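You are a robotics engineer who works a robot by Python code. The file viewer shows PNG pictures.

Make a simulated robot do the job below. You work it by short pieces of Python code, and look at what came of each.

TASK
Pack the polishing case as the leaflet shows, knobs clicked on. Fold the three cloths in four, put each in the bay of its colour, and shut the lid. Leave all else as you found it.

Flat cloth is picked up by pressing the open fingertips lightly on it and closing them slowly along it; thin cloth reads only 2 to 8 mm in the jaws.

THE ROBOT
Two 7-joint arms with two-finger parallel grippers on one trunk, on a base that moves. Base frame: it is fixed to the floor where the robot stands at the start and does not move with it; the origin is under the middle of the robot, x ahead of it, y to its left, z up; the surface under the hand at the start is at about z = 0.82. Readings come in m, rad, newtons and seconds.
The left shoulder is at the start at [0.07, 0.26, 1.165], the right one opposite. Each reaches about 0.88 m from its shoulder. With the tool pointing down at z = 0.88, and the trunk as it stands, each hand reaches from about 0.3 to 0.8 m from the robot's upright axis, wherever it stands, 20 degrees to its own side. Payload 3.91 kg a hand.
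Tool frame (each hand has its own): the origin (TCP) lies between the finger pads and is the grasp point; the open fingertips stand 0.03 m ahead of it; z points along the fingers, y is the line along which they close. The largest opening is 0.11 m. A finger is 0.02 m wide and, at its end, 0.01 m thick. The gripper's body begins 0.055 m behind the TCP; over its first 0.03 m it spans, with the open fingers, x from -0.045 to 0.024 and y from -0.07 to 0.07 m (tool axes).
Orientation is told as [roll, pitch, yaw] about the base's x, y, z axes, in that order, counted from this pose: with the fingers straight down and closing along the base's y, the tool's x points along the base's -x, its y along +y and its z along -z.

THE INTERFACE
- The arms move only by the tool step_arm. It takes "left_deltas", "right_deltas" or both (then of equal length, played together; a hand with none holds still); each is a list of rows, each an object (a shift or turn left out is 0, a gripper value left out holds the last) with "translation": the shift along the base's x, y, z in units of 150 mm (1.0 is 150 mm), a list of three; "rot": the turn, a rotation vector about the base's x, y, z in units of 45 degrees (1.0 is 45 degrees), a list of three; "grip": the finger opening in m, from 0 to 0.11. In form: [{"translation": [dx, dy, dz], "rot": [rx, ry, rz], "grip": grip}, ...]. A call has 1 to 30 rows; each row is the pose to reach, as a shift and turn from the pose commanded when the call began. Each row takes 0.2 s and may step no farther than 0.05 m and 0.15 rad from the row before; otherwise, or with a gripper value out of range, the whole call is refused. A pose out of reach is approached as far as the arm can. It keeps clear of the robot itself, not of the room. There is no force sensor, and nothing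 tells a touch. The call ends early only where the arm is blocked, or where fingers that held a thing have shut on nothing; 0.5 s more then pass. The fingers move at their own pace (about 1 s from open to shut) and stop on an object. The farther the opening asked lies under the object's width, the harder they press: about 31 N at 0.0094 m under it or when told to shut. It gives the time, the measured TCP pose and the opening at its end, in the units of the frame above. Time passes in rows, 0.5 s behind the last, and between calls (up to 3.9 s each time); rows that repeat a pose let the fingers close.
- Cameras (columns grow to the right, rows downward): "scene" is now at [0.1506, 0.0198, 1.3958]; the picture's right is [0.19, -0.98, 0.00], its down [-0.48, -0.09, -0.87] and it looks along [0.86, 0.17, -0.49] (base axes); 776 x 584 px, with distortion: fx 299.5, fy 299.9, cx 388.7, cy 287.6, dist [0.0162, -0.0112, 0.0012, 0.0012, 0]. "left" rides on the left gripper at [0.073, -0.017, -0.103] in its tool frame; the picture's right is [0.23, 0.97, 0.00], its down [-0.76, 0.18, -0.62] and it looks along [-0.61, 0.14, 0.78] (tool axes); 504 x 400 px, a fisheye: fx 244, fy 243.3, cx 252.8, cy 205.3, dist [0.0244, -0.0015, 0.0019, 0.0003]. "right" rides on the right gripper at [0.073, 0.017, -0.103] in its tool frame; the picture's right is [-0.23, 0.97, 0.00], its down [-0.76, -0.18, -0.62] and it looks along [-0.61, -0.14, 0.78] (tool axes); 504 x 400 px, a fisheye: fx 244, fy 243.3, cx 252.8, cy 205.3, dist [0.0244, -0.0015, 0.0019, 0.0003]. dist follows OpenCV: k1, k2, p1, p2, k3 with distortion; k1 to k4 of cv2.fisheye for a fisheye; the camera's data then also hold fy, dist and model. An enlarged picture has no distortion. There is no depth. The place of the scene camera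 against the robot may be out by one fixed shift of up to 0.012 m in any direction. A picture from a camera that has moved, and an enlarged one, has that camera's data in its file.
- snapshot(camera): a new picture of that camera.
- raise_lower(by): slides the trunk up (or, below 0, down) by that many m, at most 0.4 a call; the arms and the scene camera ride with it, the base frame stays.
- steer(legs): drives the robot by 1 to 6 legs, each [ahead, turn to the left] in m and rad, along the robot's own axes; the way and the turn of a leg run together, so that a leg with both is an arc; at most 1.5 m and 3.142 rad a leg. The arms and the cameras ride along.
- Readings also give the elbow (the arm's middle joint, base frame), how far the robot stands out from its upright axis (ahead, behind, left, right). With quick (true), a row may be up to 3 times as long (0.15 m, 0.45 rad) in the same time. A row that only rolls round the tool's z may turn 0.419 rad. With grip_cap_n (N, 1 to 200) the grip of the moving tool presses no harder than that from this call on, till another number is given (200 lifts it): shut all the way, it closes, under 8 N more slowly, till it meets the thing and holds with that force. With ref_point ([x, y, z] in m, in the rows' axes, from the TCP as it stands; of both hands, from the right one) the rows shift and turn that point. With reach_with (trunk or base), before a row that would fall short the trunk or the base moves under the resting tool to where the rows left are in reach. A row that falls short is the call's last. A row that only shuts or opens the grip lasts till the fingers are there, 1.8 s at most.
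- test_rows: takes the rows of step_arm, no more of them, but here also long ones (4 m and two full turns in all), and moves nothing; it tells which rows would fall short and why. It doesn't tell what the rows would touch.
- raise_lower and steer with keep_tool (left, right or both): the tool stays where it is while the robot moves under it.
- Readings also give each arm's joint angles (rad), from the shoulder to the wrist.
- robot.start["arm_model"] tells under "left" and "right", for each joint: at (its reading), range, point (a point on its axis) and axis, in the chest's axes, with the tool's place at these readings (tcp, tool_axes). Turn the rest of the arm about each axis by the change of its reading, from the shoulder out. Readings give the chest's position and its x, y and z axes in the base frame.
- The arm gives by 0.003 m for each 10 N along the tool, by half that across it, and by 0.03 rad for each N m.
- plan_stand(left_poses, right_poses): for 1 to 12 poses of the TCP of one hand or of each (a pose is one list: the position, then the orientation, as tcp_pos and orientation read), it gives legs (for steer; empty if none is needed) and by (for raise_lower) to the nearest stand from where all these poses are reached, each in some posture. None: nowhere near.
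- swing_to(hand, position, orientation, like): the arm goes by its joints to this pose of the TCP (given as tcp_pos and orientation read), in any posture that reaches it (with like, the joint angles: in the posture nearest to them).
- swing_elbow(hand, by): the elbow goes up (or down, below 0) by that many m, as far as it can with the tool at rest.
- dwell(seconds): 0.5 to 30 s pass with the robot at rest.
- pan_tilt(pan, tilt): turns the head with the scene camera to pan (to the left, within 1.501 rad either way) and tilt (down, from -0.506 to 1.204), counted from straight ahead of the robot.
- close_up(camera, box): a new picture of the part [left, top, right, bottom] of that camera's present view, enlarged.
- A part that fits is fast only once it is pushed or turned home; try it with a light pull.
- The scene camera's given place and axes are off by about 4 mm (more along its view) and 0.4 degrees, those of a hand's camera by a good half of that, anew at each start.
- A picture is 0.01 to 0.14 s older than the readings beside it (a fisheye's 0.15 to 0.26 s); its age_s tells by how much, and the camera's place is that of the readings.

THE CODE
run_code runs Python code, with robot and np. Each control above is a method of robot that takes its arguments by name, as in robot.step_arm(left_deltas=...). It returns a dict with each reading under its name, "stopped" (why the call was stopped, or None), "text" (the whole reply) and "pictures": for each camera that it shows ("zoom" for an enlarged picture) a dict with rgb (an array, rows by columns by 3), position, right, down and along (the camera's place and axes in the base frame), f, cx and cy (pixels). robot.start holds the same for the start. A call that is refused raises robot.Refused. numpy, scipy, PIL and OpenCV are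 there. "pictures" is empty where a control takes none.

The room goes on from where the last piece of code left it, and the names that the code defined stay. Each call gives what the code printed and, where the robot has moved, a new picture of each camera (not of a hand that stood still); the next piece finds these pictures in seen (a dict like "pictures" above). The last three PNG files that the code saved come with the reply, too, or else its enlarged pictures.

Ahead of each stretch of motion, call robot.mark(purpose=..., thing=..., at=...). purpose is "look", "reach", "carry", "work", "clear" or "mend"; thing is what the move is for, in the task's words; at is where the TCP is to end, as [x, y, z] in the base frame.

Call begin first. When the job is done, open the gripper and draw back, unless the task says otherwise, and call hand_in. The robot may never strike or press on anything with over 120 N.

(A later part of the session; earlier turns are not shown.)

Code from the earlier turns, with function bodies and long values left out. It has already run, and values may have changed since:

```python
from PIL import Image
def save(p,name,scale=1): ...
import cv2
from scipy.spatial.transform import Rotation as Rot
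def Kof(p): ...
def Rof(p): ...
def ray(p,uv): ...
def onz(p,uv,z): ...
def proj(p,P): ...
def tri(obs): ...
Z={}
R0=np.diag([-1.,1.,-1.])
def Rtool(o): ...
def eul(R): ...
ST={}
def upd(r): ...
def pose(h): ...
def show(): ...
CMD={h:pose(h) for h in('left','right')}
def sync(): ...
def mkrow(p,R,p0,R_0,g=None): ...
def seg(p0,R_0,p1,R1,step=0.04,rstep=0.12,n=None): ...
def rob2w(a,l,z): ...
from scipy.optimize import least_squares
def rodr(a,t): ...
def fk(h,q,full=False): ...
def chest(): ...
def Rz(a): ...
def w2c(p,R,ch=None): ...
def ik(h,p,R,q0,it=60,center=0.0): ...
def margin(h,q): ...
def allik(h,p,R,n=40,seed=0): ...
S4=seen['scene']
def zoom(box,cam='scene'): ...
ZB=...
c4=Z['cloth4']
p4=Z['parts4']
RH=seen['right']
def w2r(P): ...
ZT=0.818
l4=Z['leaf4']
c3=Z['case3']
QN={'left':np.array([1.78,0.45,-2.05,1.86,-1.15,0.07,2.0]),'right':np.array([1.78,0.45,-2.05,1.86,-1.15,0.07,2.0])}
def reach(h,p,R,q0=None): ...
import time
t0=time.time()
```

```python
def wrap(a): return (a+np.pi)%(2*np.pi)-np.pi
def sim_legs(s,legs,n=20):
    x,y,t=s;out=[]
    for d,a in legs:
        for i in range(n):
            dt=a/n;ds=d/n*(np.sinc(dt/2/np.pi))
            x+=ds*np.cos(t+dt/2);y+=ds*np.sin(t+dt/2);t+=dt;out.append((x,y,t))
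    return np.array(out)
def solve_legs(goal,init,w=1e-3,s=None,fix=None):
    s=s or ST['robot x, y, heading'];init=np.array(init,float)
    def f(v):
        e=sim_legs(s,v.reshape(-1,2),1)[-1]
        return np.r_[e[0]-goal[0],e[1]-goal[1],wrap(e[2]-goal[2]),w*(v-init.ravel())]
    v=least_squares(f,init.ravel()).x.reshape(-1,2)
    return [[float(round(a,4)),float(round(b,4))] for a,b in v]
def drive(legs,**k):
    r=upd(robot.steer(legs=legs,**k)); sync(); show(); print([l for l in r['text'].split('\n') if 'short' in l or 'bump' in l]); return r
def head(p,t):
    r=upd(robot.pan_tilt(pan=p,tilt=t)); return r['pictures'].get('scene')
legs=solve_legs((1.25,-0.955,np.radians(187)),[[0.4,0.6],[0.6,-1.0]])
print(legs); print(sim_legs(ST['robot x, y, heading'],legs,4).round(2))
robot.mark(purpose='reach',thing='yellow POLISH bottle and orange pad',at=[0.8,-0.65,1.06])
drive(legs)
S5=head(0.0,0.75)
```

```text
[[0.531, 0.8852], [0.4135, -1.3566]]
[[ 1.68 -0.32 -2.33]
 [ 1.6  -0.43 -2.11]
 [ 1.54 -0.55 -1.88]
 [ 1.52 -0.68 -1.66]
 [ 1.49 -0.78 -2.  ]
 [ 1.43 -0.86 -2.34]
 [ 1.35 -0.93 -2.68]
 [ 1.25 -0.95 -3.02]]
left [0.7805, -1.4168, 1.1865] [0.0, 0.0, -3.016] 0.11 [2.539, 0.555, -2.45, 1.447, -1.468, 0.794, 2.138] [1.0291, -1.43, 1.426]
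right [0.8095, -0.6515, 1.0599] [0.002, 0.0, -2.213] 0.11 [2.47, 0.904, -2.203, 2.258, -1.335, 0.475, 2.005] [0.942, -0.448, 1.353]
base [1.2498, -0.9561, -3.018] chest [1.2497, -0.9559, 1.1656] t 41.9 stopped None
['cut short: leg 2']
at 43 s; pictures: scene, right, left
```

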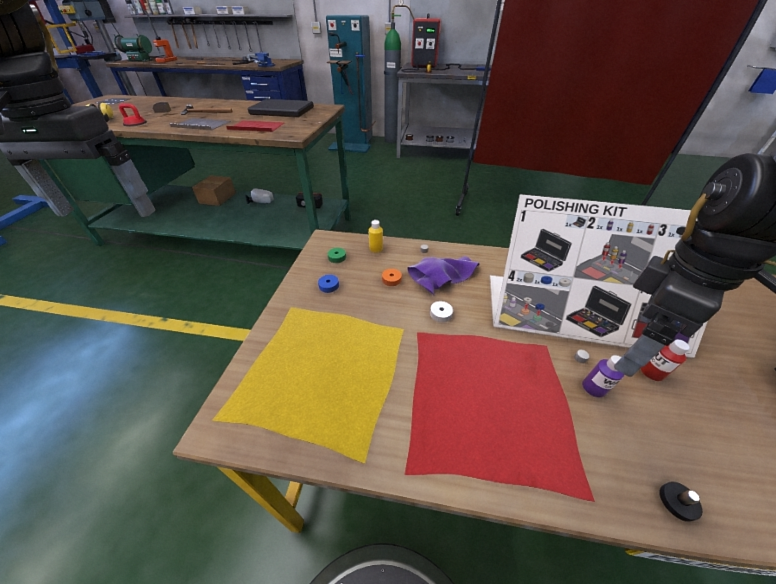

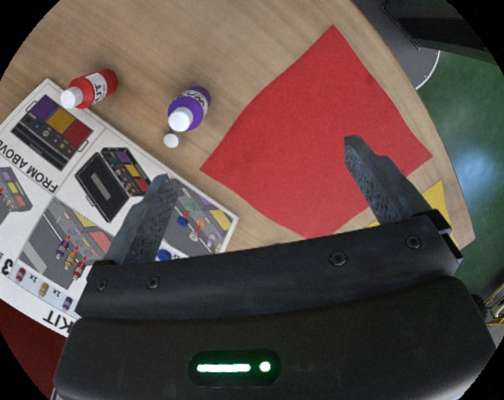

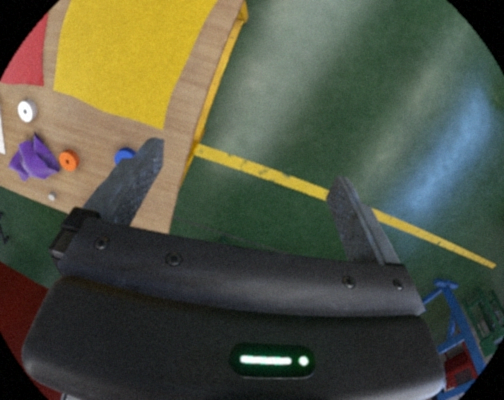

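```python
Z['leaf5']=zoom([490,190,700,348])
Z['parts5']=zoom([305,205,490,344])
Z['near5']=zoom([565,325,725,445])
RH5=seen['right'];LH5=seen['left']
```

```text
at 43 s; pictures: 027_zoom.png, 028_zoom.png, 029_zoom.png
```

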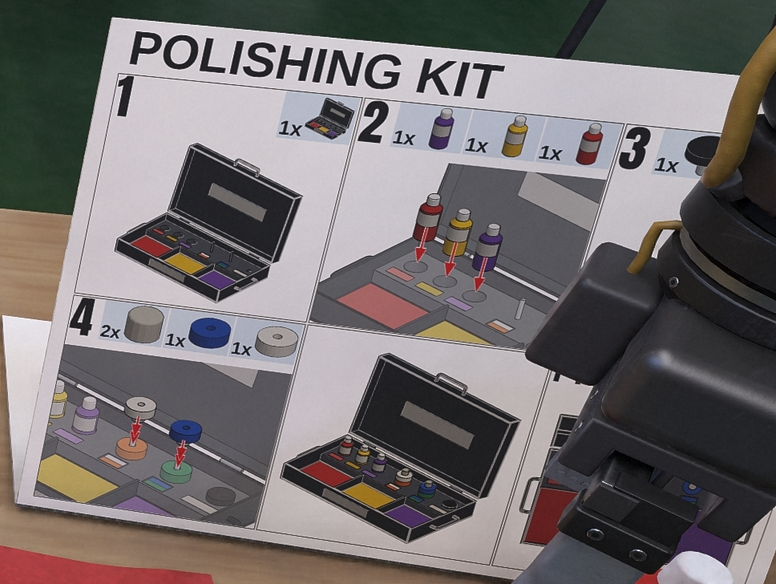

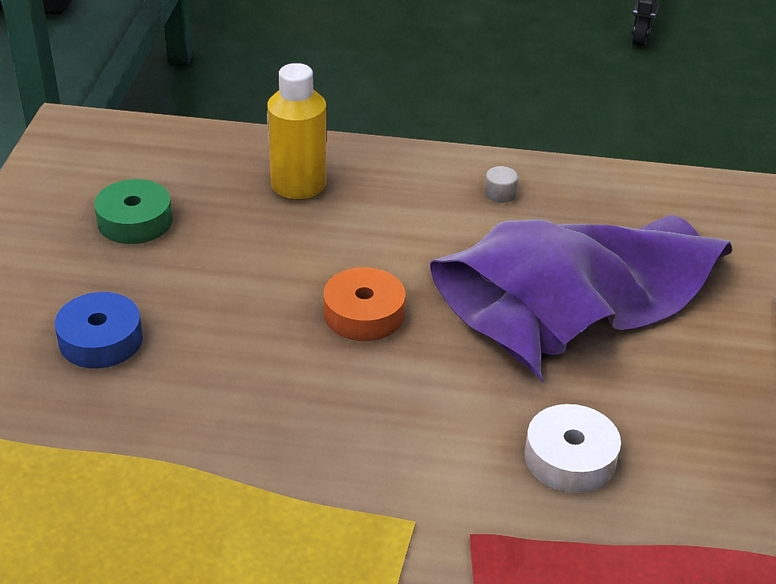

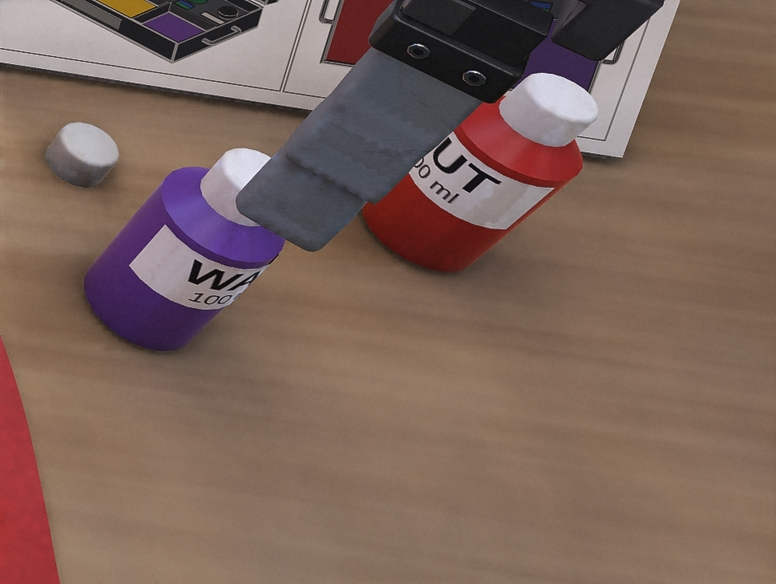

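```python
Z['leaf5b']=zoom([495,250,625,348])
Z['bott5']=zoom([45,50,225,190],'right')
Z['purple5']=zoom([380,225,510,323])
```

```text
at 43 s; pictures: 030_zoom.png, 031_zoom.png, 032_zoom.png
```

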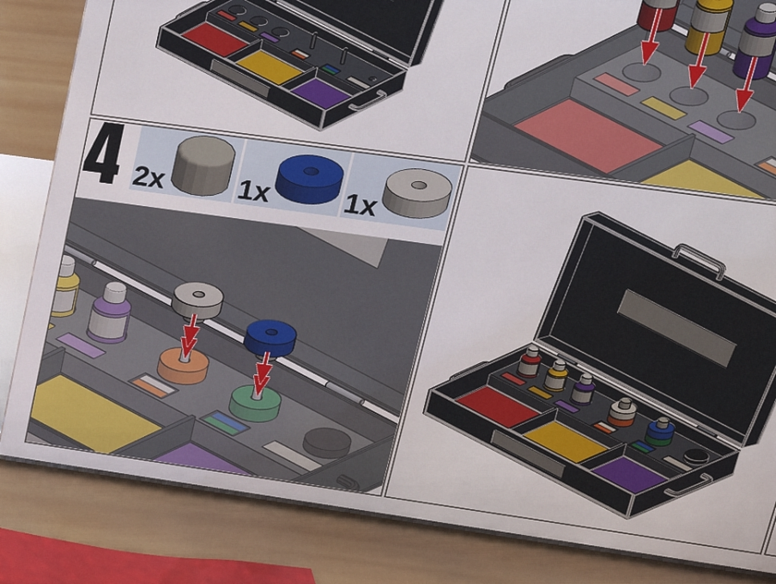

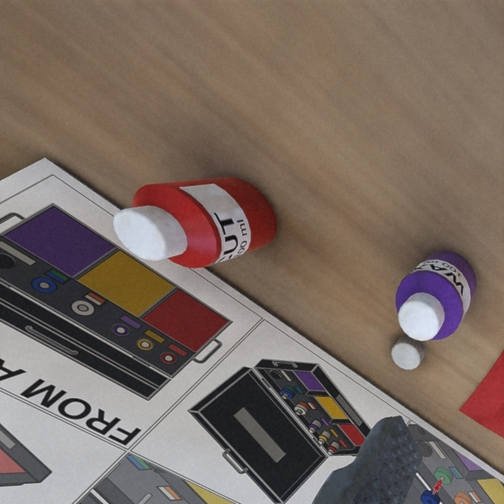

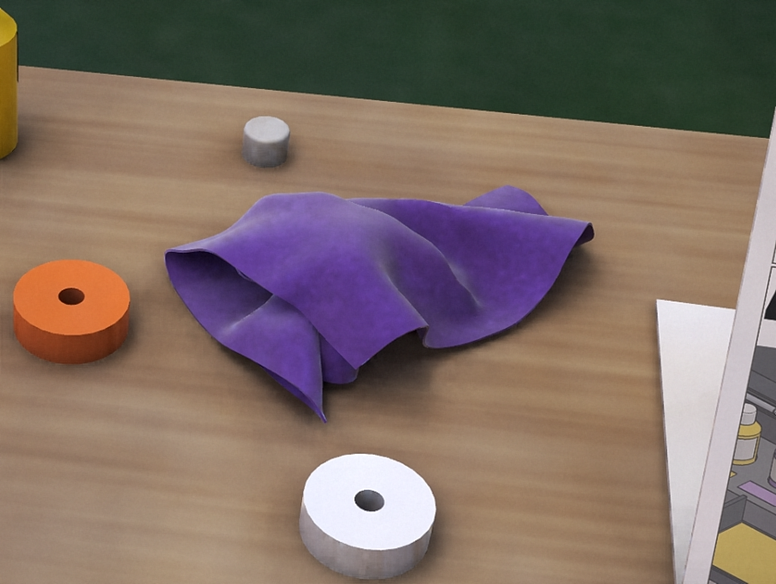

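```python
from scipy.ndimage import map_coordinates,gaussian_filter
from scipy.optimize import minimize
def circ(c,r,a=None,R=None):
    a=np.linspace(0,2*np.pi,72,endpoint=False) if a is None else a
    v=np.c_[r*np.cos(a),r*np.sin(a),0*a]
    if R is not None: v=v@R.T
    return np.array(c)+v
def overlay(p,curves,name,crop=None,scale=1,pts=None):
    im=p['rgb'].copy()
    x0=y0=0
    if crop: x0,y0,x1,y1=crop; im=im[y0:y1,x0:x1]
    im=np.ascontiguousarray(cv2.resize(im,None,fx=scale,fy=scale,interpolation=cv2.INTER_CUBIC))
    cols=[(0,255,0),(0,255,255),(255,0,255),(255,128,0),(255,255,255)]
    for i,c in enumerate(curves):
        uv=(np.atleast_2d(proj(p,c))-[x0,y0]+0.5)*scale-0.5
        for u in uv: cv2.circle(im,(int(u[0]*16),int(u[1]*16)),12,cols[i%5],-1,cv2.LINE_AA,4)
    if name: Image.fromarray(im).save(name)
    return im
def edgepts(p,c,r,a=None,w=6,R=None,sig=0.8):
    a=np.linspace(0,2*np.pi,72,endpoint=False) if a is None else a
    uv=proj(p,circ(c,r,a,R));uo=proj(p,circ(c,r*1.05,a,R));tn=proj(p,circ(c,r,a+0.02,R))-uv
    n=np.c_[tn[:,1],-tn[:,0]];n/=np.linalg.norm(n,axis=1,keepdims=True);n*=np.sign(((uo-uv)*n).sum(1))[:,None]
    s=np.arange(-w,w+.01,0.25);G=uv[:,None]+n[:,None]*s[None,:,None]
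    im=gaussian_filter(p['rgb'].astype(float),(sig,sig,0))
    V=np.stack([map_coordinates(im[...,k],[G[...,1],G[...,0]],order=1,mode='nearest') for k in range(3)],-1)
    g=np.linalg.norm(np.gradient(V,axis=1),axis=2)*4
    k=g.argmax(1);return uv+n*s[k][:,None],g.max(1)
def fitcirc(p,c,r,a=None,w=6,fixr=False,it=3,thr=2.0):
    c=np.array(c,float)
    for i in range(it):
        e,g=edgepts(p,c,r,a,w=max(2,w/(1+i)));ok=g>thr
        P=onz(p,e[ok],c[2])[:,:2]
        f=lambda v:np.linalg.norm(P-v[:2],axis=1)-(r if fixr else v[2])
        v=least_squares(f,[c[0],c[1],r],loss='cauchy',f_scale=0.0004).x
        c[:2]=v[:2]
        if not fixr: r=v[2]
    return c,r,float(np.median(np.abs(f(v))))
p5=Z['parts5']
for n,a,b in[('green',[226,201],[132,201]),('blue',[146,257],[97,319]),('orange',[369,258],[364,293]),('white',[462,337],[574,437]),('ycap',[367,100],[296,71]),('knobA',[549,204],[501,174])]:
    X,e=tri([(p4,a),(p5,b)]);print(n,X,np.round(e,4),onz(p5,b,0.838))
cur=[]
for n,b in[('green',[132,201]),('blue',[97,319]),('orange',[364,293]),('white',[574,437])]:
    c=onz(p5,b,0.838);c1,r1,e1=fitcirc(p5,c,0.027,w=5);c2,r2,e2=fitcirc(p5,c,0.006,w=3);print(n,c1,r1,e1,c2,r2)
    cur+=[circ(c1,r1),circ(c1-[0,0,0.02],r1)]
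cb=onz(p5,[296,71],0.914);print(cb)
cur+=[circ(cb,0.011),circ(cb-[0,0,0.096],0.02),circ(cb-[0,0,0.028],0.02)]
ck=onz(p5,[501,174],0.834);cur+=[circ(ck,0.011),circ(ck-[0,0,0.016],0.011)]
overlay(p5,cur,'o.png',crop=(30,40,650,510),scale=2)
print('wax cap',tri([(l4,[225,457]),(Z['bott5'],[420,320])]),'red cap',tri([(l4,[466,443]),(Z['bott5'],[138,236]),(Z['near5'],[560,98])]),'knobB',tri([(Z['bott5'],[406,355]),(Z['near5'],[88,143])]))
print('leaflet top',tri([(l4,[112,30]),(Z['leaf5'],[112,17])]),onz(Z['leaf5'],[[3,316],[16,505]],ZT))
```

```text
green [ 0.4023 -1.2194  0.8381] [0.0027 0.0027] [ 0.4061 -1.22    0.838 ]
blue [ 0.5301 -1.208   0.8405] [0.0041 0.0041] [ 0.5323 -1.2103  0.838 ]
orange [ 0.48   -1.0432  0.8365] [0.0028 0.0028] [ 0.4856 -1.0441  0.838 ]
white [ 0.5925 -0.9065  0.836 ] [0.0027 0.0027] [ 0.5977 -0.9082  0.838 ]
ycap [ 0.3385 -1.1093  0.9138] [0.002 0.002] [ 0.2158 -1.132   0.838 ]
knobA [ 0.3287 -0.9595  0.8324] [0.002 0.002] [ 0.3399 -0.9604  0.838 ]
green [ 0.4055 -1.2203  0.838 ] 0.02678614335081951 0.0001784188379943697 [ 0.4055 -1.2203  0.838 ] 0.005946830365993926
blue [ 0.5321 -1.2105  0.838 ] 0.02685950690861587 0.0001457437006652032 [ 0.532  -1.2105  0.838 ] 0.005950938729121707
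orange [ 0.4852 -1.0441  0.838 ] 0.026787408807706466 0.00014044919996860847 [ 0.4853 -1.0441  0.838 ] 0.005954133862558737
white [ 0.5975 -0.9084  0.838 ] 0.026754620169929393 0.000144146202512083 [ 0.5975 -0.9084  0.838 ] 0.005927294069150426
[ 0.3425 -1.1095  0.914 ]
wax cap (array([ 0.7583, -0.5978,  0.9203]), [0.0014696604948366738, 0.0014696604948366467]) red cap (array([ 0.6994, -0.4672,  0.9136]), [0.002437752770905078, 0.006594697081818509, 0.006611221604834439]) knobB (array([ 0.6735, -0.5993,  0.8157]), [0.001071808519323338, 0.0010718085193232327])
leaflet top (array([ 0.4661, -0.7695,  1.0806]), [0.002185643471809977, 0.002185643471810202]) [[ 0.4305 -0.7693  0.818 ]
 [ 0.6204 -0.7834  0.818 ]]
at 43 s; pictures: o.png
```

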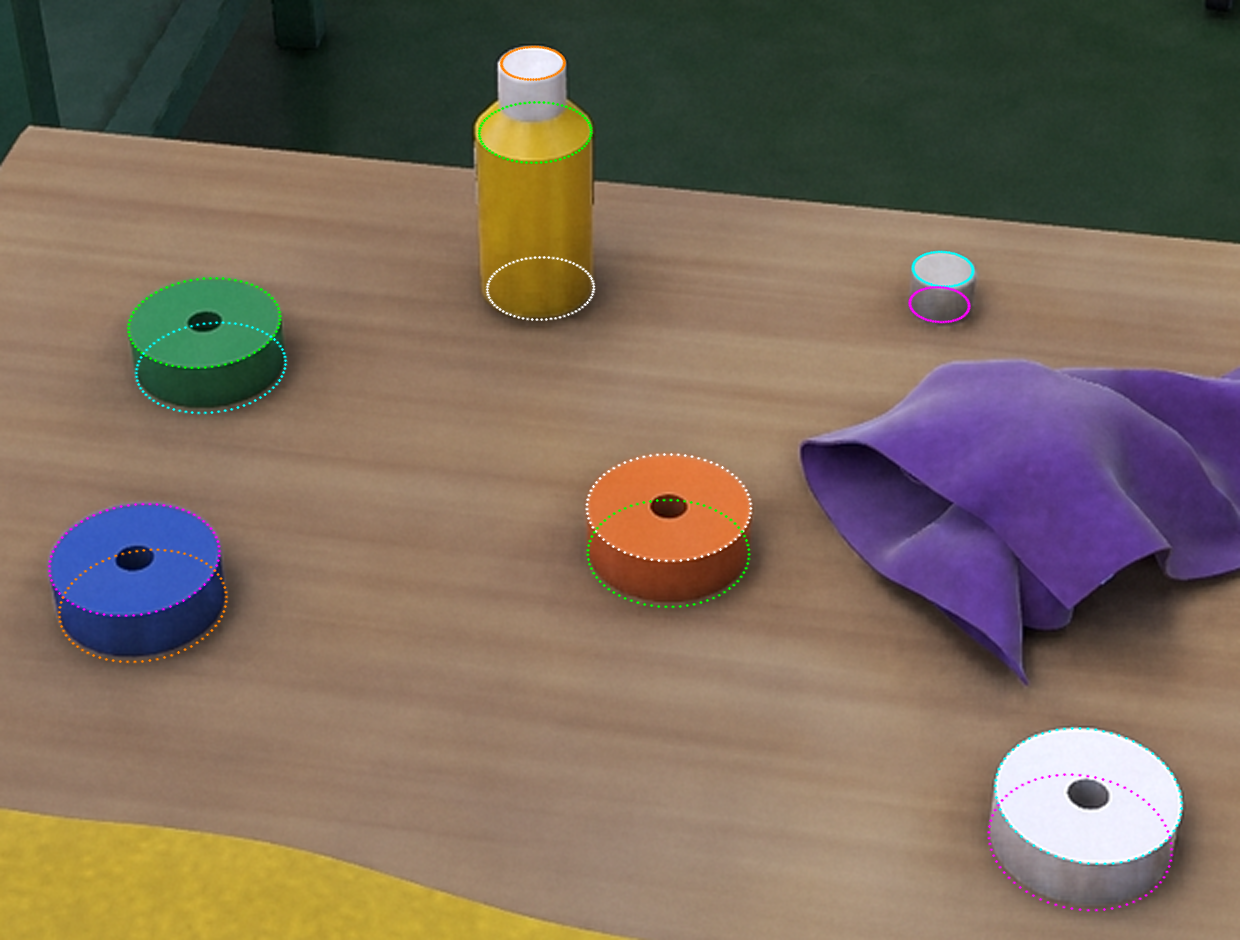

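```python
def Rt(az,tilt=0):
    a=np.radians(az);t=np.radians(tilt);c,s=np.cos(a),np.sin(a)
    x=np.array([np.cos(t)*c,np.cos(t)*s,np.sin(t)]);z=np.array([np.sin(t)*c,np.sin(t)*s,-np.cos(t)])
    return np.c_[x,np.cross(z,x),z]
def rvec(R): return Rot.from_matrix(R).as_rotvec()
def rmat(v): return Rot.from_rotvec(v).as_matrix()
def dense(p0,R_0,g0,wps,blend):
    # wps: (p,R,g,v) ; R,g,v may be None
    P=[np.array(p0,float)];Rs=[R_0];G=[g0];V=[]
    for w in wps:
        w=list(w)+[None]*(4-len(w))
        P.append(P[-1] if w[0] is None else np.array(w[0],float));Rs.append(Rs[-1] if w[1] is None else w[1]);G.append(G[-1] if w[2] is None else w[2]);V.append(w[3])
    n=len(P)-1;L=[np.linalg.norm(P[i+1]-P[i]) for i in range(n)];out=[]
    bl=[0]+[min(blend,0.45*L[i-1],0.45*L[i]) for i in range(1,n)]+[0]
    for i in range(n):
        rv=rvec(Rs[i+1]@Rs[i].T)
        for u in np.linspace(0,1,81)[(1 if i else 0):]:
            p=P[i]+(P[i+1]-P[i])*u;d0=u*L[i];d1=L[i]-d0
            for j,d in((i,d0),(i+1,-d1)):
                if bl[j]>1e-6 and abs(d)<bl[j]:
                    a=P[j]-(P[j]-P[j-1])/L[j-1]*bl[j];b=P[j]+(P[j+1]-P[j])/L[j]*bl[j];s=(d/bl[j]+1)/2
                    p=(1-s)**2*a+2*s*(1-s)*P[j]+s*s*b
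            out.append((p,rmat(rv*u)@Rs[i],G[i]+(G[i+1]-G[i])*u,V[i]))
    return out
def timeparam(D,v=0.045,w=0.14,n=None):
    c=np.array([max(np.linalg.norm(D[i+1][0]-D[i][0])/(D[i+1][3] or v),np.linalg.norm(rvec(D[i+1][1]@D[i][1].T))/w,abs(D[i+1][2]-D[i][2])/0.03,1e-6) for i in range(len(D)-1)])
    s=np.r_[0,np.cumsum(c)];T=s[-1]
    if n is None: n=int(np.ceil(T+ (1.0 if T>2 else 0)-1e-6))
    n=max(n,1);wt=np.ones(n)
    if n>3: wt[0]=wt[-1]=0.5
    tt=np.cumsum(wt)/wt.sum()*T;out=[]
    for t in tt:
        i=min(np.searchsorted(s,t-1e-12),len(s)-1);i=max(i,1);u=np.clip((t-s[i-1])/(s[i]-s[i-1]),0,1)
        a,b=D[i-1],D[i];out.append((a[0]+(b[0]-a[0])*u,rmat(rvec(b[1]@a[1].T)*u)@a[1],a[2]+(b[2]-a[2])*u))
    return out
GR={'left':0.11,'right':0.11}
def plan(left=None,right=None,v=0.045,blend=0.04,cmd=False):
    W={h:w for h,w in(('left',left),('right',right)) if w}
    st={h:(CMD[h] if cmd else pose(h)) for h in W}
    D={h:dense(*st[h],GR[h],W[h],blend) for h in W}
    n=max(len(timeparam(D[h],v)) for h in W)
    return st,{h:timeparam(D[h],v,n=n) for h in W}
def torows(st,T,i0,i1):
    k={}
    for h in T:
        p0,R_0=st[h] if i0==0 else T[h][i0-1][:2]
        g=GR[h];rows=[]
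        for p,R,gg in T[h][i0:i1]:
            ch=abs(gg-g)>=0.0035 or (abs(gg-g)>1e-6 and abs(gg-T[h][-1][2])<1e-9)
            rows.append(mkrow(p,R,p0,R_0,float(np.clip(gg,0,0.11)) if ch else None))
            if ch: g=gg
        k[h+'_deltas']=rows
    return k
def test(left=None,right=None,**kw):
    st,T=plan(left,right,**kw);n=len(next(iter(T.values())))
    idx=np.unique(np.linspace(0,n-1,min(n,30)).round().astype(int))
    k={h+'_deltas':[mkrow(T[h][i][0],T[h][i][1],*st[h]) for i in idx] for h in T}
    t=robot.test_rows(**k)['text'];return n,t
def move(left=None,right=None,v=0.045,blend=0.04,cmd=False,check=True,quiet=False,**kw):
    if check:
        n,t=test(left,right,v=v,blend=blend,cmd=cmd)
        if 'every row is in reach' not in t: raise RuntimeError('not moved: '+t)
    st,T=plan(left,right,v,blend,cmd);n=len(next(iter(T.values())))
    for i0 in range(0,n,30):
        i1=min(n,i0+30);r=upd(robot.step_arm(**torows(st,T,i0,i1),**kw))
        for h in T: CMD[h]=T[h][i1-1][:2];GR[h]=T[h][i1-1][2]
        if r['stopped'] or 'short' in r['text']:
            print('!!',r['text']);sync();raise RuntimeError('stopped')
    if not quiet:
        for h in T:
            p,R=pose(h);print(h,n,'rows; at',p,'err mm',((p-CMD[h][0])*1000).round(1),'rot',rvec(R@CMD[h][1].T).round(3),'open',ST[h+'_opening'],'q',ST[h+'_joint angles'])
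    return r
def grip(left=None,right=None,cap=None):
    k={h+'_deltas':[{'grip':float(g)}] for h,g in(('left',left),('right',right)) if g is not None}
    if cap is not None: k['grip_cap_n']=cap
    r=upd(robot.step_arm(**k))
    for h,g in(('left',left),('right',right)):
        if g is not None: GR[h]=g;print(h,'opening',ST[h+'_opening'],r['stopped'])
    return r
def snap(c): return robot.snapshot(camera=c)['pictures'][c]
def mark(p,t,at): robot.mark(purpose=p,thing=t,at=[float(x) for x in at])
def stand(x,y,hd,z=None): return np.array([x,y,z or ST['chest position'][2]]),Rz(np.radians(hd))
def rep(h,p,R,ch):
    pc,Rc=w2c(np.array(p),R,ch);q=reach(h,pc,Rc)
    if q is None: return 'none',pc.round(2)
    pts=fk(h,q,True)[2]@ch[1].T+ch[0]
    return q.round(2),round(margin(h,q),2),'elbow',pts[3].round(2),'wrist',pts[5].round(2)
for hd in(185,190):
    ch=stand(1.04,-0.975,hd)
    for tl in(15,20,25):
        print(hd,tl,'L',rep('left',[0.3425,-1.1095,0.884],Rt(172,tl),ch))
        print(hd,tl,'R',rep('right',[0.485,-1.044,0.85],Rt(200,tl),ch))
```

```text
185 15 L (array([ 1.69, -0.04, -2.09,  0.86, -1.03,  0.25, -0.79]), 0.37, 'elbow', array([ 0.61, -1.23,  1.19]), 'wrist', array([ 0.39, -1.12,  1.07]))
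185 15 R (array([ 1.69, -0.06, -2.  ,  1.46, -1.07, -0.08, -0.29]), 0.34, 'elbow', array([ 0.58, -0.81,  1.2 ]), 'wrist', array([ 0.53, -1.03,  1.03]))
185 20 L (array([ 1.68,  0.04, -2.02,  1.  , -1.  ,  0.08, -0.75]), 0.44, 'elbow', array([ 0.62, -1.26,  1.19]), 'wrist', array([ 0.41, -1.12,  1.06]))
185 20 R (array([ 1.68, -0.04, -1.99,  1.53, -1.07, -0.21, -0.26]), 0.36, 'elbow', array([ 0.58, -0.8 ,  1.19]), 'wrist', array([ 0.55, -1.02,  1.03]))
185 25 L (array([ 1.67,  0.1 , -1.98,  1.12, -0.96, -0.07, -0.72]), 0.5, 'elbow', array([ 0.62, -1.28,  1.19]), 'wrist', array([ 0.42, -1.12,  1.06]))
185 25 R (array([ 1.66, -0.02, -1.98,  1.6 , -1.07, -0.34, -0.23]), 0.38, 'elbow', array([ 0.58, -0.79,  1.19]), 'wrist', array([ 0.56, -1.02,  1.02]))
190 15 L (array([ 1.66, -0.23, -2.22,  0.62, -0.99,  0.42, -0.84]), 0.17, 'elbow', array([ 0.64, -1.2 ,  1.18]), 'wrist', array([ 0.39, -1.12,  1.07]))
190 15 R (array([ 1.71,  0.04, -2.03,  1.58, -1.07, -0.12, -0.21]), 0.4, 'elbow', array([ 0.56, -0.81,  1.21]), 'wrist', array([ 0.53, -1.03,  1.03]))
190 20 L (array([ 1.66, -0.13, -2.04,  0.8 , -0.99,  0.17, -0.84]), 0.27, 'elbow', array([ 0.64, -1.23,  1.18]), 'wrist', array([ 0.41, -1.12,  1.06]))
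190 20 R (array([ 1.7 ,  0.06, -2.02,  1.64, -1.06, -0.24, -0.17]), 0.4, 'elbow', array([ 0.56, -0.8 ,  1.2 ]), 'wrist', array([ 0.55, -1.02,  1.03]))
190 25 L (array([ 1.65, -0.05, -1.97,  0.95, -0.95, -0.  , -0.81]), 0.35, 'elbow', array([ 0.64, -1.26,  1.18]), 'wrist', array([ 0.42, -1.12,  1.06]))
190 25 R (array([ 1.69,  0.07, -2.02,  1.7 , -1.07, -0.37, -0.13]), 0.4, 'elbow', array([ 0.55, -0.8 ,  1.2 ]), 'wrist', array([ 0.56, -1.02,  1.02]))
at 43 s; pictures: none, as the robot has not moved
```

```python
sync()
pl,Rl=pose('left');pr,Rr=pose('right')
Lw=[(np.array([0.70,-1.30,1.07]),Rt(-90,5),0.09),(np.array([0.60,-1.10,0.99]),Rt(172,20),0.07)]
Rw=[(np.array([0.82,-0.85,1.0]),Rt(195,20),0.075)]
print(test(Lw,Rw,blend=0.1))
mark('reach','yellow POLISH bottle',[0.40,-1.125,0.99])
move(Lw,Rw,blend=0.1)
drive([[0.2,0]])
```

```text
(26, 'left hand would fall short: row 24, 25, 26 (row 24: joint 5, 7 at its end (1 is at the shoulder); short by 0.007 m and 2.443 rad; another posture of the arm reaches the last pose; with reach_with the robot looks for a place from which the rows are in reach)')
Traceback (most recent call last):
  File "code21", line 7, in <module>
    move(Lw,Rw,blend=0.1)
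    ~~~~^^^^^^^^^^^^^^^^^
  File "code20", line 62, in move
    if 'every row is in reach' not in t: raise RuntimeError('not moved: '+t)
                                         ^^^^^^^^^^^^^^^^^^^^^^^^^^^^^^^^^^^
RuntimeError: not moved: left hand would fall short: row 24, 25, 26 (row 24: joint 5, 7 at its end (1 is at the shoulder); short by 0.007 m and 2.443 rad; another posture of the arm reaches the last pose; with reach_with the robot looks for a place from which the rows are in reach)
at 43 s; pictures: scene
```

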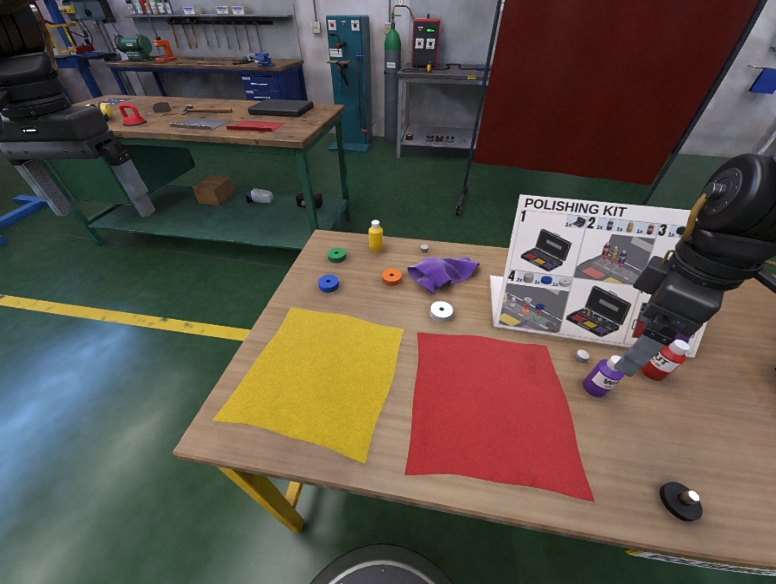

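```python
def unwrap_rows(rows):
    prev=np.zeros(3)
    for d in rows:
        v=np.array(d['rot']);n=np.linalg.norm(v)
        if n>1e-6:
            alt=v*(n-8)/n
            if np.linalg.norm(alt-prev)<np.linalg.norm(v-prev): v=alt
        d['rot']=[float(x) for x in v];prev=v
    return rows
_torows=torows
def torows(st,T,i0,i1): return {k:unwrap_rows(v) for k,v in _torows(st,T,i0,i1).items()}
def test(left=None,right=None,**kw):
    st,T=plan(left,right,**kw);n=len(next(iter(T.values())))
    idx=np.unique(np.linspace(0,n-1,min(n,30)).round().astype(int))
    k={h+'_deltas':unwrap_rows([mkrow(T[h][i][0],T[h][i][1],*st[h]) for i in idx]) for h in T}
    t=robot.test_rows(**k)['text'];return n,t
print(test(Lw,Rw,blend=0.1))
mark('reach','yellow POLISH bottle',[0.40,-1.125,0.99])
move(Lw,Rw,blend=0.1)
drive([[0.2,0]])
```

```text
(26, 'every row is in reach')
left 26 rows; at [ 0.6004 -1.1     0.9899] err mm [ 0.4  0.  -0.1] rot [-0.004  0.005 -0.002] open 0.069 q [2.028, 0.044, -2.229, 1.363, -0.86, 0.257, -0.447]
right 26 rows; at [ 0.8199 -0.8499  1.0005] err mm [-0.1  0.1  0.5] rot [-0.001 -0.003  0.001] open 0.074 q [2.168, 0.374, -1.95, 2.491, -1.168, -0.098, 0.354]
left [0.4014, -1.1267, 0.989] [-0.003, 0.351, -0.14] 0.069 [2.028, 0.044, -2.229, 1.363, -0.86, 0.257, -0.445] [0.669, -1.284, 1.316]
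right [0.62, -0.8761, 0.9995] [-0.002, 0.344, 0.265] 0.074 [2.168, 0.374, -1.95, 2.491, -1.168, -0.098, 0.354] [0.63, -0.661, 1.36]
base [1.0506, -0.9823, -3.014] chest [1.0498, -0.9806, 1.1656] t 51.2 stopped None
[]
at 51 s; pictures: scene, right, left
```

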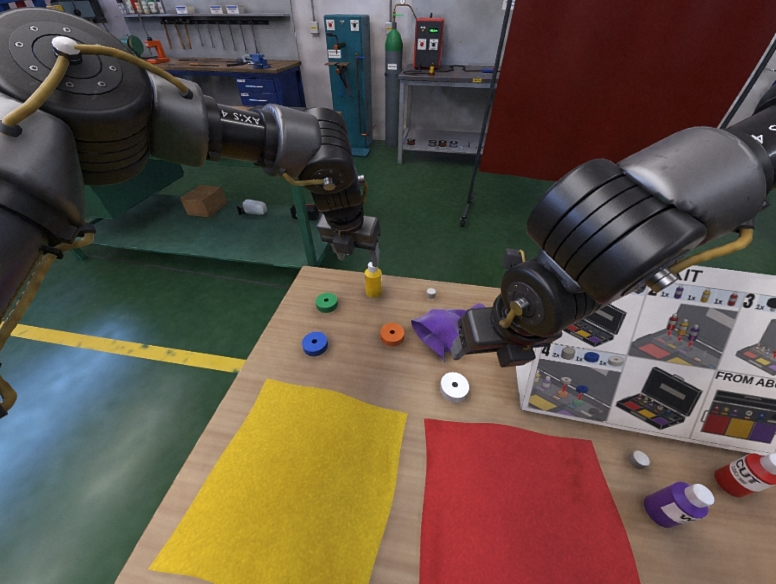

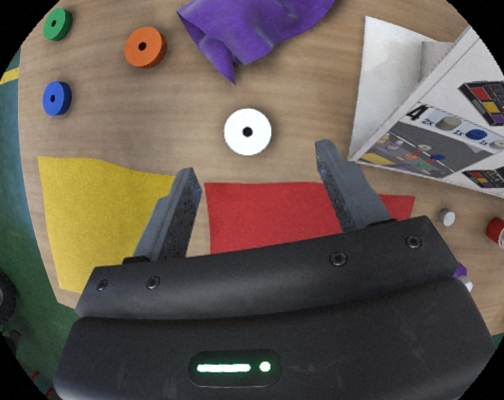

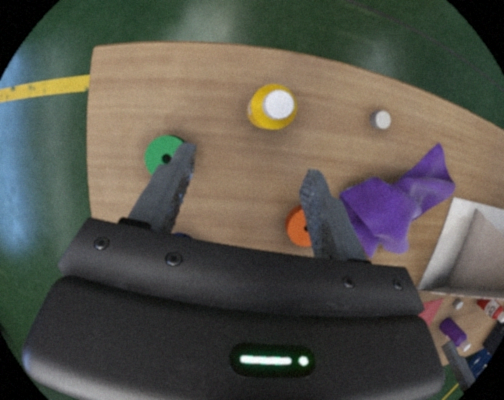

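```python
def zat(cam,P,half=42):
    p=snap(cam);uv=proj(p,P);H,W=p['rgb'].shape[:2]
    hx=half*(776/584 if cam=='scene' else 1)
    b=[uv[0]-hx,uv[1]-half,uv[0]+hx,uv[1]+half]
    b=[max(0,b[0]),max(0,b[1]),min(W,b[2]),min(H,b[3])]
    return zoom(b,cam)
def tile(ims,name,cols=3):
    H=max(i.shape[0] for i in ims);W=max(i.shape[1] for i in ims);rows=(len(ims)+cols-1)//cols;cols=min(cols,len(ims))
    o=np.zeros((H*rows,W*cols,3),np.uint8)
    for k,i in enumerate(ims): o[(k//cols)*H:(k//cols)*H+i.shape[0],(k%cols)*W:(k%cols)*W+i.shape[1]]=i
    Image.fromarray(o).save(name)
def tri_pts(obs):
    return tri([(p,proj(p,c)) for p,c in obs])
L6=snap('left');R6=snap('right');S6=snap('scene')
ims=[];OBS={}
for name,cam,pic,uv,z,r in[('ycap','left',L6,[279,103],0.914,0.011),('ycap','scene',S6,[372,265],0.914,0.011),('orange','right',R6,[145,46],0.836,0.027),('orange','scene',S6,[392,332],0.836,0.027),('white','right',R6,[247,132],0.836,0.027),('white','scene',S6,[455,385],0.836,0.027),('green','left',L6,[166,157],0.836,0.027),('green','right',R6,[57,24],0.836,0.027),('green','scene',S6,[326,300],0.836,0.027)]:
    c=onz(pic,uv,z);p=zat(cam,c,45)
    c1,r1,e=fitcirc(p,c,r,w=14);print(name,cam,c1,round(r1,5),round(e,5))
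    OBS.setdefault(name,[]).append((p,c1));ims.append(overlay(p,[circ(c1,r1)],None,scale=0.7))
for n in OBS: print(n,tri_pts(OBS[n]))
tile(ims,'o.png')
```

```text
ycap left [ 0.347  -1.1049  0.914 ] 0.01178 7e-05
ycap scene [ 0.3429 -1.1107  0.914 ] 0.01231 0.00054
orange right [ 0.4835 -1.0351  0.836 ] 0.02711 6e-05
orange scene [ 0.4827 -1.0459  0.836 ] 0.02691 9e-05
white right [ 0.5952 -0.8969  0.836 ] 0.02718 4e-05
white scene [ 0.595  -0.9098  0.836 ] 0.02686 6e-05
green left [ 0.4084 -1.2149  0.836 ] 0.02715 0.00016
green right [ 0.4057 -1.2128  0.836 ] 0.02694 9e-05
green scene [ 0.4029 -1.2229  0.836 ] 0.02694 0.00011
ycap (array([ 0.3483, -1.1077,  0.9193]), [0.002020571455277111, 0.002020571455276598])
orange (array([ 0.4765, -1.0451,  0.8238]), [0.003237957325923051, 0.003237957325922893])
white (array([ 0.5933, -0.9031,  0.8286]), [0.005932306863689306, 0.005932306863689458])
green (array([ 0.4064, -1.2169,  0.8368]), [0.0029527120735541607, 0.003626485862922374, 0.005270251888512558])
at 51 s; pictures: o.png
```

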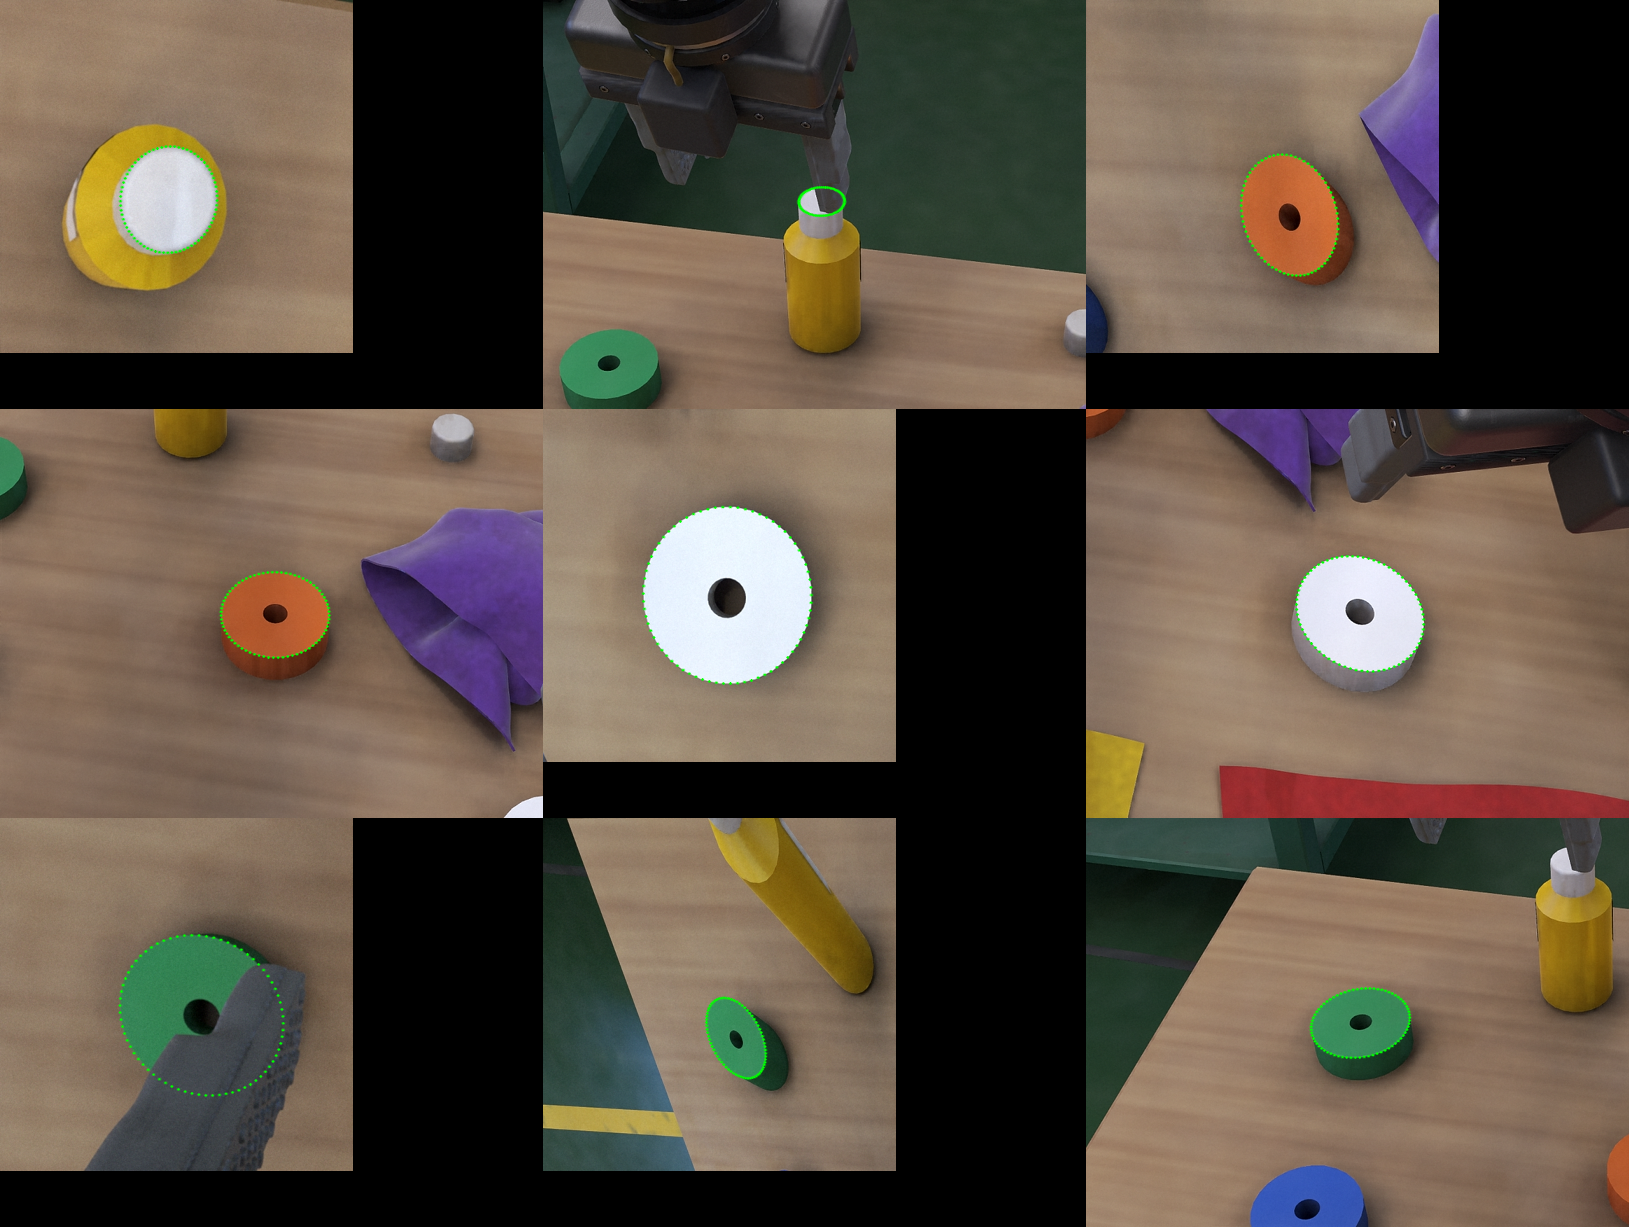

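```python
CAL=[]  # (cam, pic, name, circle centre as back-projected, r)
for n in OBS:
    for p,c in OBS[n]: CAL.append(dict(name=n,pic=p,c=c,cam=('scene' if p['position'][2]>1.3 else 'left' if p['position'][1]<-1.0 else 'right'),pose={h:pose(h) for h in('left','right')},base=list(ST['robot x, y, heading'])))
tg=np.array([0.347,-1.105,0.884])
mark('reach','yellow POLISH bottle',tg)
move(left=[(tg+[0.015,-0.002,0.055],Rt(172,20)),(tg,None,None,0.025)])
p=zat('left',[0.347,-1.105,0.90],70)
c1,r1,e=fitcirc(p,[0.347,-1.105,0.914],0.0118,w=20);print(c1,r1,e)
CAL.append(dict(name='ycap',pic=p,c=c1,cam='left',pose={h:pose(h) for h in('left','right')},base=list(ST['robot x, y, heading'])))
print(tri_pts([OBS['ycap'][0],(p,c1)]))
def fingers(h,op=None):
    P,R=pose(h);o=(op or ST[h+'_opening'])/2
    return [np.array([P+R@[x,s*o,z] for x,z in [(-0.01,zz) for zz in np.linspace(-0.02,0.03,20)]+[(xx,0.03) for xx in np.linspace(-.01,.01,10)]+[(0.01,zz) for zz in np.linspace(-0.02,0.03,20)]]) for s in(1,-1)]
p2=zat('left',pose('left')[0],110)
tile([overlay(p,[circ(c1,r1)],None),overlay(p2,fingers('left'),None)],'o.png')
```

```text
left 5 rows; at [ 0.3488 -1.1046  0.8847] err mm [1.8 0.4 0.7] rot [-0.004  0.004  0.   ] open 0.069 q [1.724, -0.105, -2.229, 0.913, -0.857, 0.248, -0.653]
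[ 0.3496 -1.1058  0.914 ] 0.012092667876972621 5.389799482324615e-05
(array([ 0.3475, -1.1061,  0.9196]), [0.00029139729855236863, 0.0002913972985524466])
at 53 s; pictures: scene, left, o.png
```

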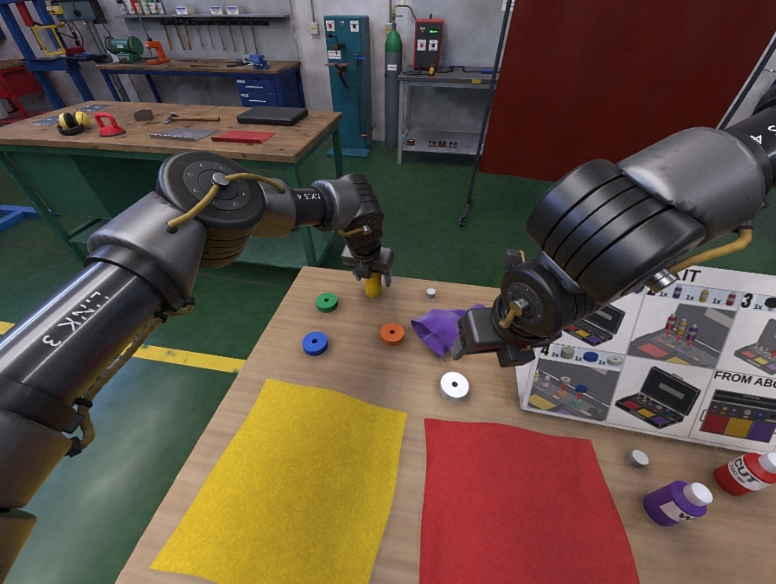

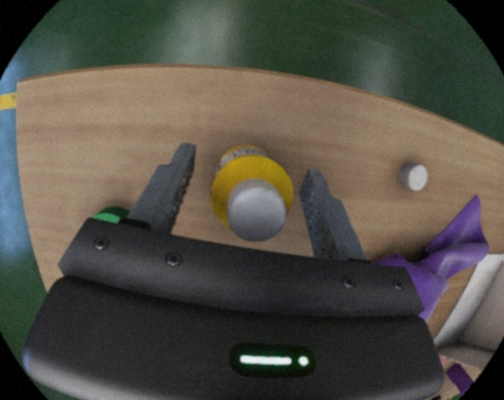

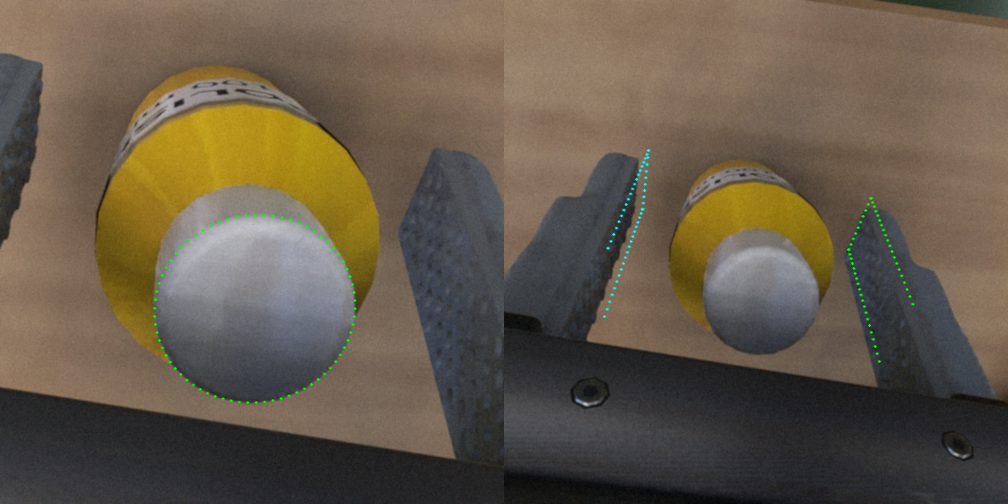

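```python
def rec(name,cam,p,c,r=None): CAL.append(dict(name=name,pic=p,c=np.array(c),r=r,cam=cam,pose={h:pose(h) for h in('left','right')},base=list(ST['robot x, y, heading'])))
def intool(h,P): p,R=pose(h); return R.T@(np.array(P)-p)
def dirv(az): return np.array([np.cos(np.radians(az)),np.sin(np.radians(az)),0])
grip(left=0.0)
p=zat('left',[0.347,-1.105,0.90],70)
c1,r1,e=fitcirc(p,[0.3475,-1.106,0.9196],0.0114,w=20);print(c1,r1,e,'in tool',intool('left',c1),pose('left')[0])
YB=intool('left',c1);YBax=pose('left')[1].T@[0,0,1]
mark('carry','yellow POLISH bottle',rob2w(0.42,0.24,1.02))
pl=pose('left')[0]
og=np.array([0.4835,-1.035,0.854])-0.0075*dirv(165)
move(left=[(pl+[0.004,0,0.07],),(pl+[0.12,-0.10,0.125],),(rob2w(0.42,0.24,1.02),Rt(177,20))],
     right=[(pose('right')[0]+[-0.02,-0.025,0],),(og+[0.012,0.0,0.065],Rt(165,20))])
p=zat('right',[0.4835,-1.035,0.837],60)
c1,r1,e=fitcirc(p,[0.4835,-1.035,0.837],0.027,w=20);print(c1,r1,e);rec('orange','right',p,c1,r1)
print(tri_pts([OBS['orange'][0],(p,c1)]))
overlay(p,[circ(c1,r1)],'o.png');
```

```text
left opening 0.041 None
[ 0.3472 -1.1065  0.9196] 0.011283772161566279 6.821924591297098e-05 in tool [ 0.0127 -0.0027 -0.0325] [ 0.3483 -1.1041  0.8847]
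left 11 rows; at [ 0.665  -1.2746  1.0201] err mm [ 0.2 -0.8  0.1] rot [ 0.005 -0.    -0.007] open 0.041 q [2.269, 0.686, -2.042, 2.512, -1.145, -0.038, 0.009]
right 11 rows; at [ 0.503  -1.0372  0.9189] err mm [ 0.3 -0.3 -0.1] rot [0.004 0.001 0.   ] open 0.074 q [1.895, -0.122, -2.051, 1.578, -1.223, 0.012, 0.494]
[ 0.4872 -1.0354  0.837 ] 0.027280345827140114 3.611995587520303e-05
(array([ 0.4858, -1.0341,  0.8396]), [0.0015670869753150168, 0.0015670869753148808])
at 57 s; pictures: scene, right, left, o.png
```

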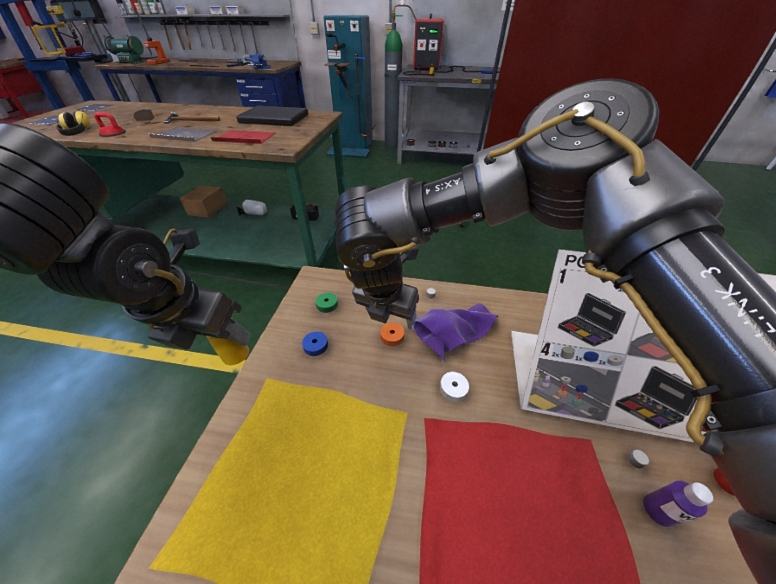

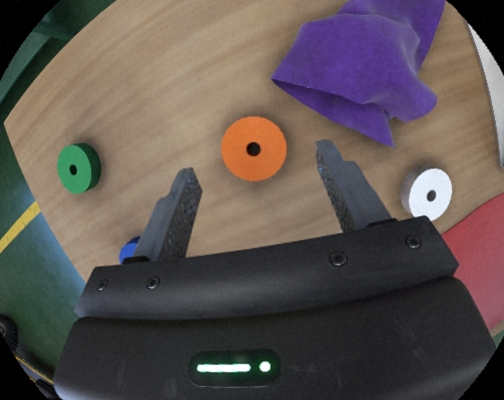

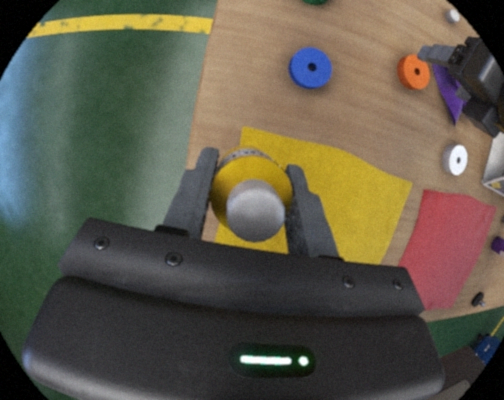

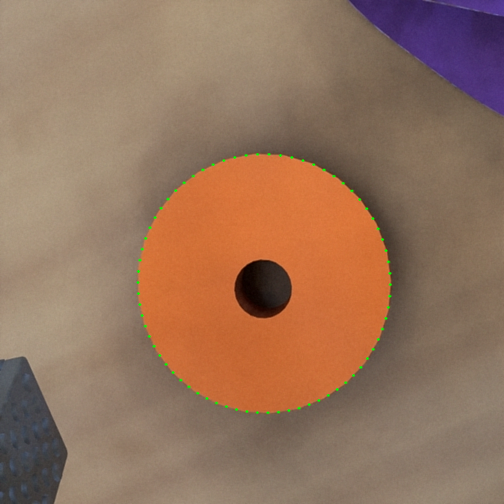

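```python
ZT=0.821
oc=np.array([0.4868,-1.0352,0.839])
og=np.r_[oc[:2],0.855]-0.0075*dirv(165)
mark('reach','orange pad',og)
move(right=[(og,Rt(165,20),None,0.025)])
p=zat('right',oc,65)
c1,r1,e=fitcirc(p,oc,0.027,w=20);print(c1,r1,e,intool('right',c1));rec('orange','right',p,c1,r1)
grip(right=0.0)
p=zat('right',oc,65)
c1,r1,e=fitcirc(p,oc,0.027,w=20);print(c1,r1,e,intool('right',c1))
c2,r2,e=fitcirc(p,c1,0.006,w=6);print(c2,r2,e,intool('right',c2))
OP=intool('right',c2);OPax=pose('right')[1].T@[0,0,1]
overlay(p,[circ(c1,r1),circ(c2,r2)],'o.png');
```

```text
right 4 rows; at [ 0.4938 -1.0368  0.8545] err mm [-0.2  0.3 -0.5] rot [-0.004 -0.001 -0.001] open 0.074 q [1.765, -0.14, -2.119, 1.491, -1.159, -0.08, 0.45]
[ 0.4872 -1.0351  0.839 ] 0.0270895210237626 4.296477360756987e-05 [ 0.0012 -0.0001  0.0169]
right opening 0.0337 None
[ 0.4868 -1.0365  0.839 ] 0.026414410084651917 0.0005774324684602941 [ 0.001  -0.0019  0.0172]
[ 0.4872 -1.0357  0.839 ] 0.006403388674497205 0.0002010432814794844 [ 0.0008 -0.001   0.0171]
at 59 s; pictures: scene, right, o.png
```

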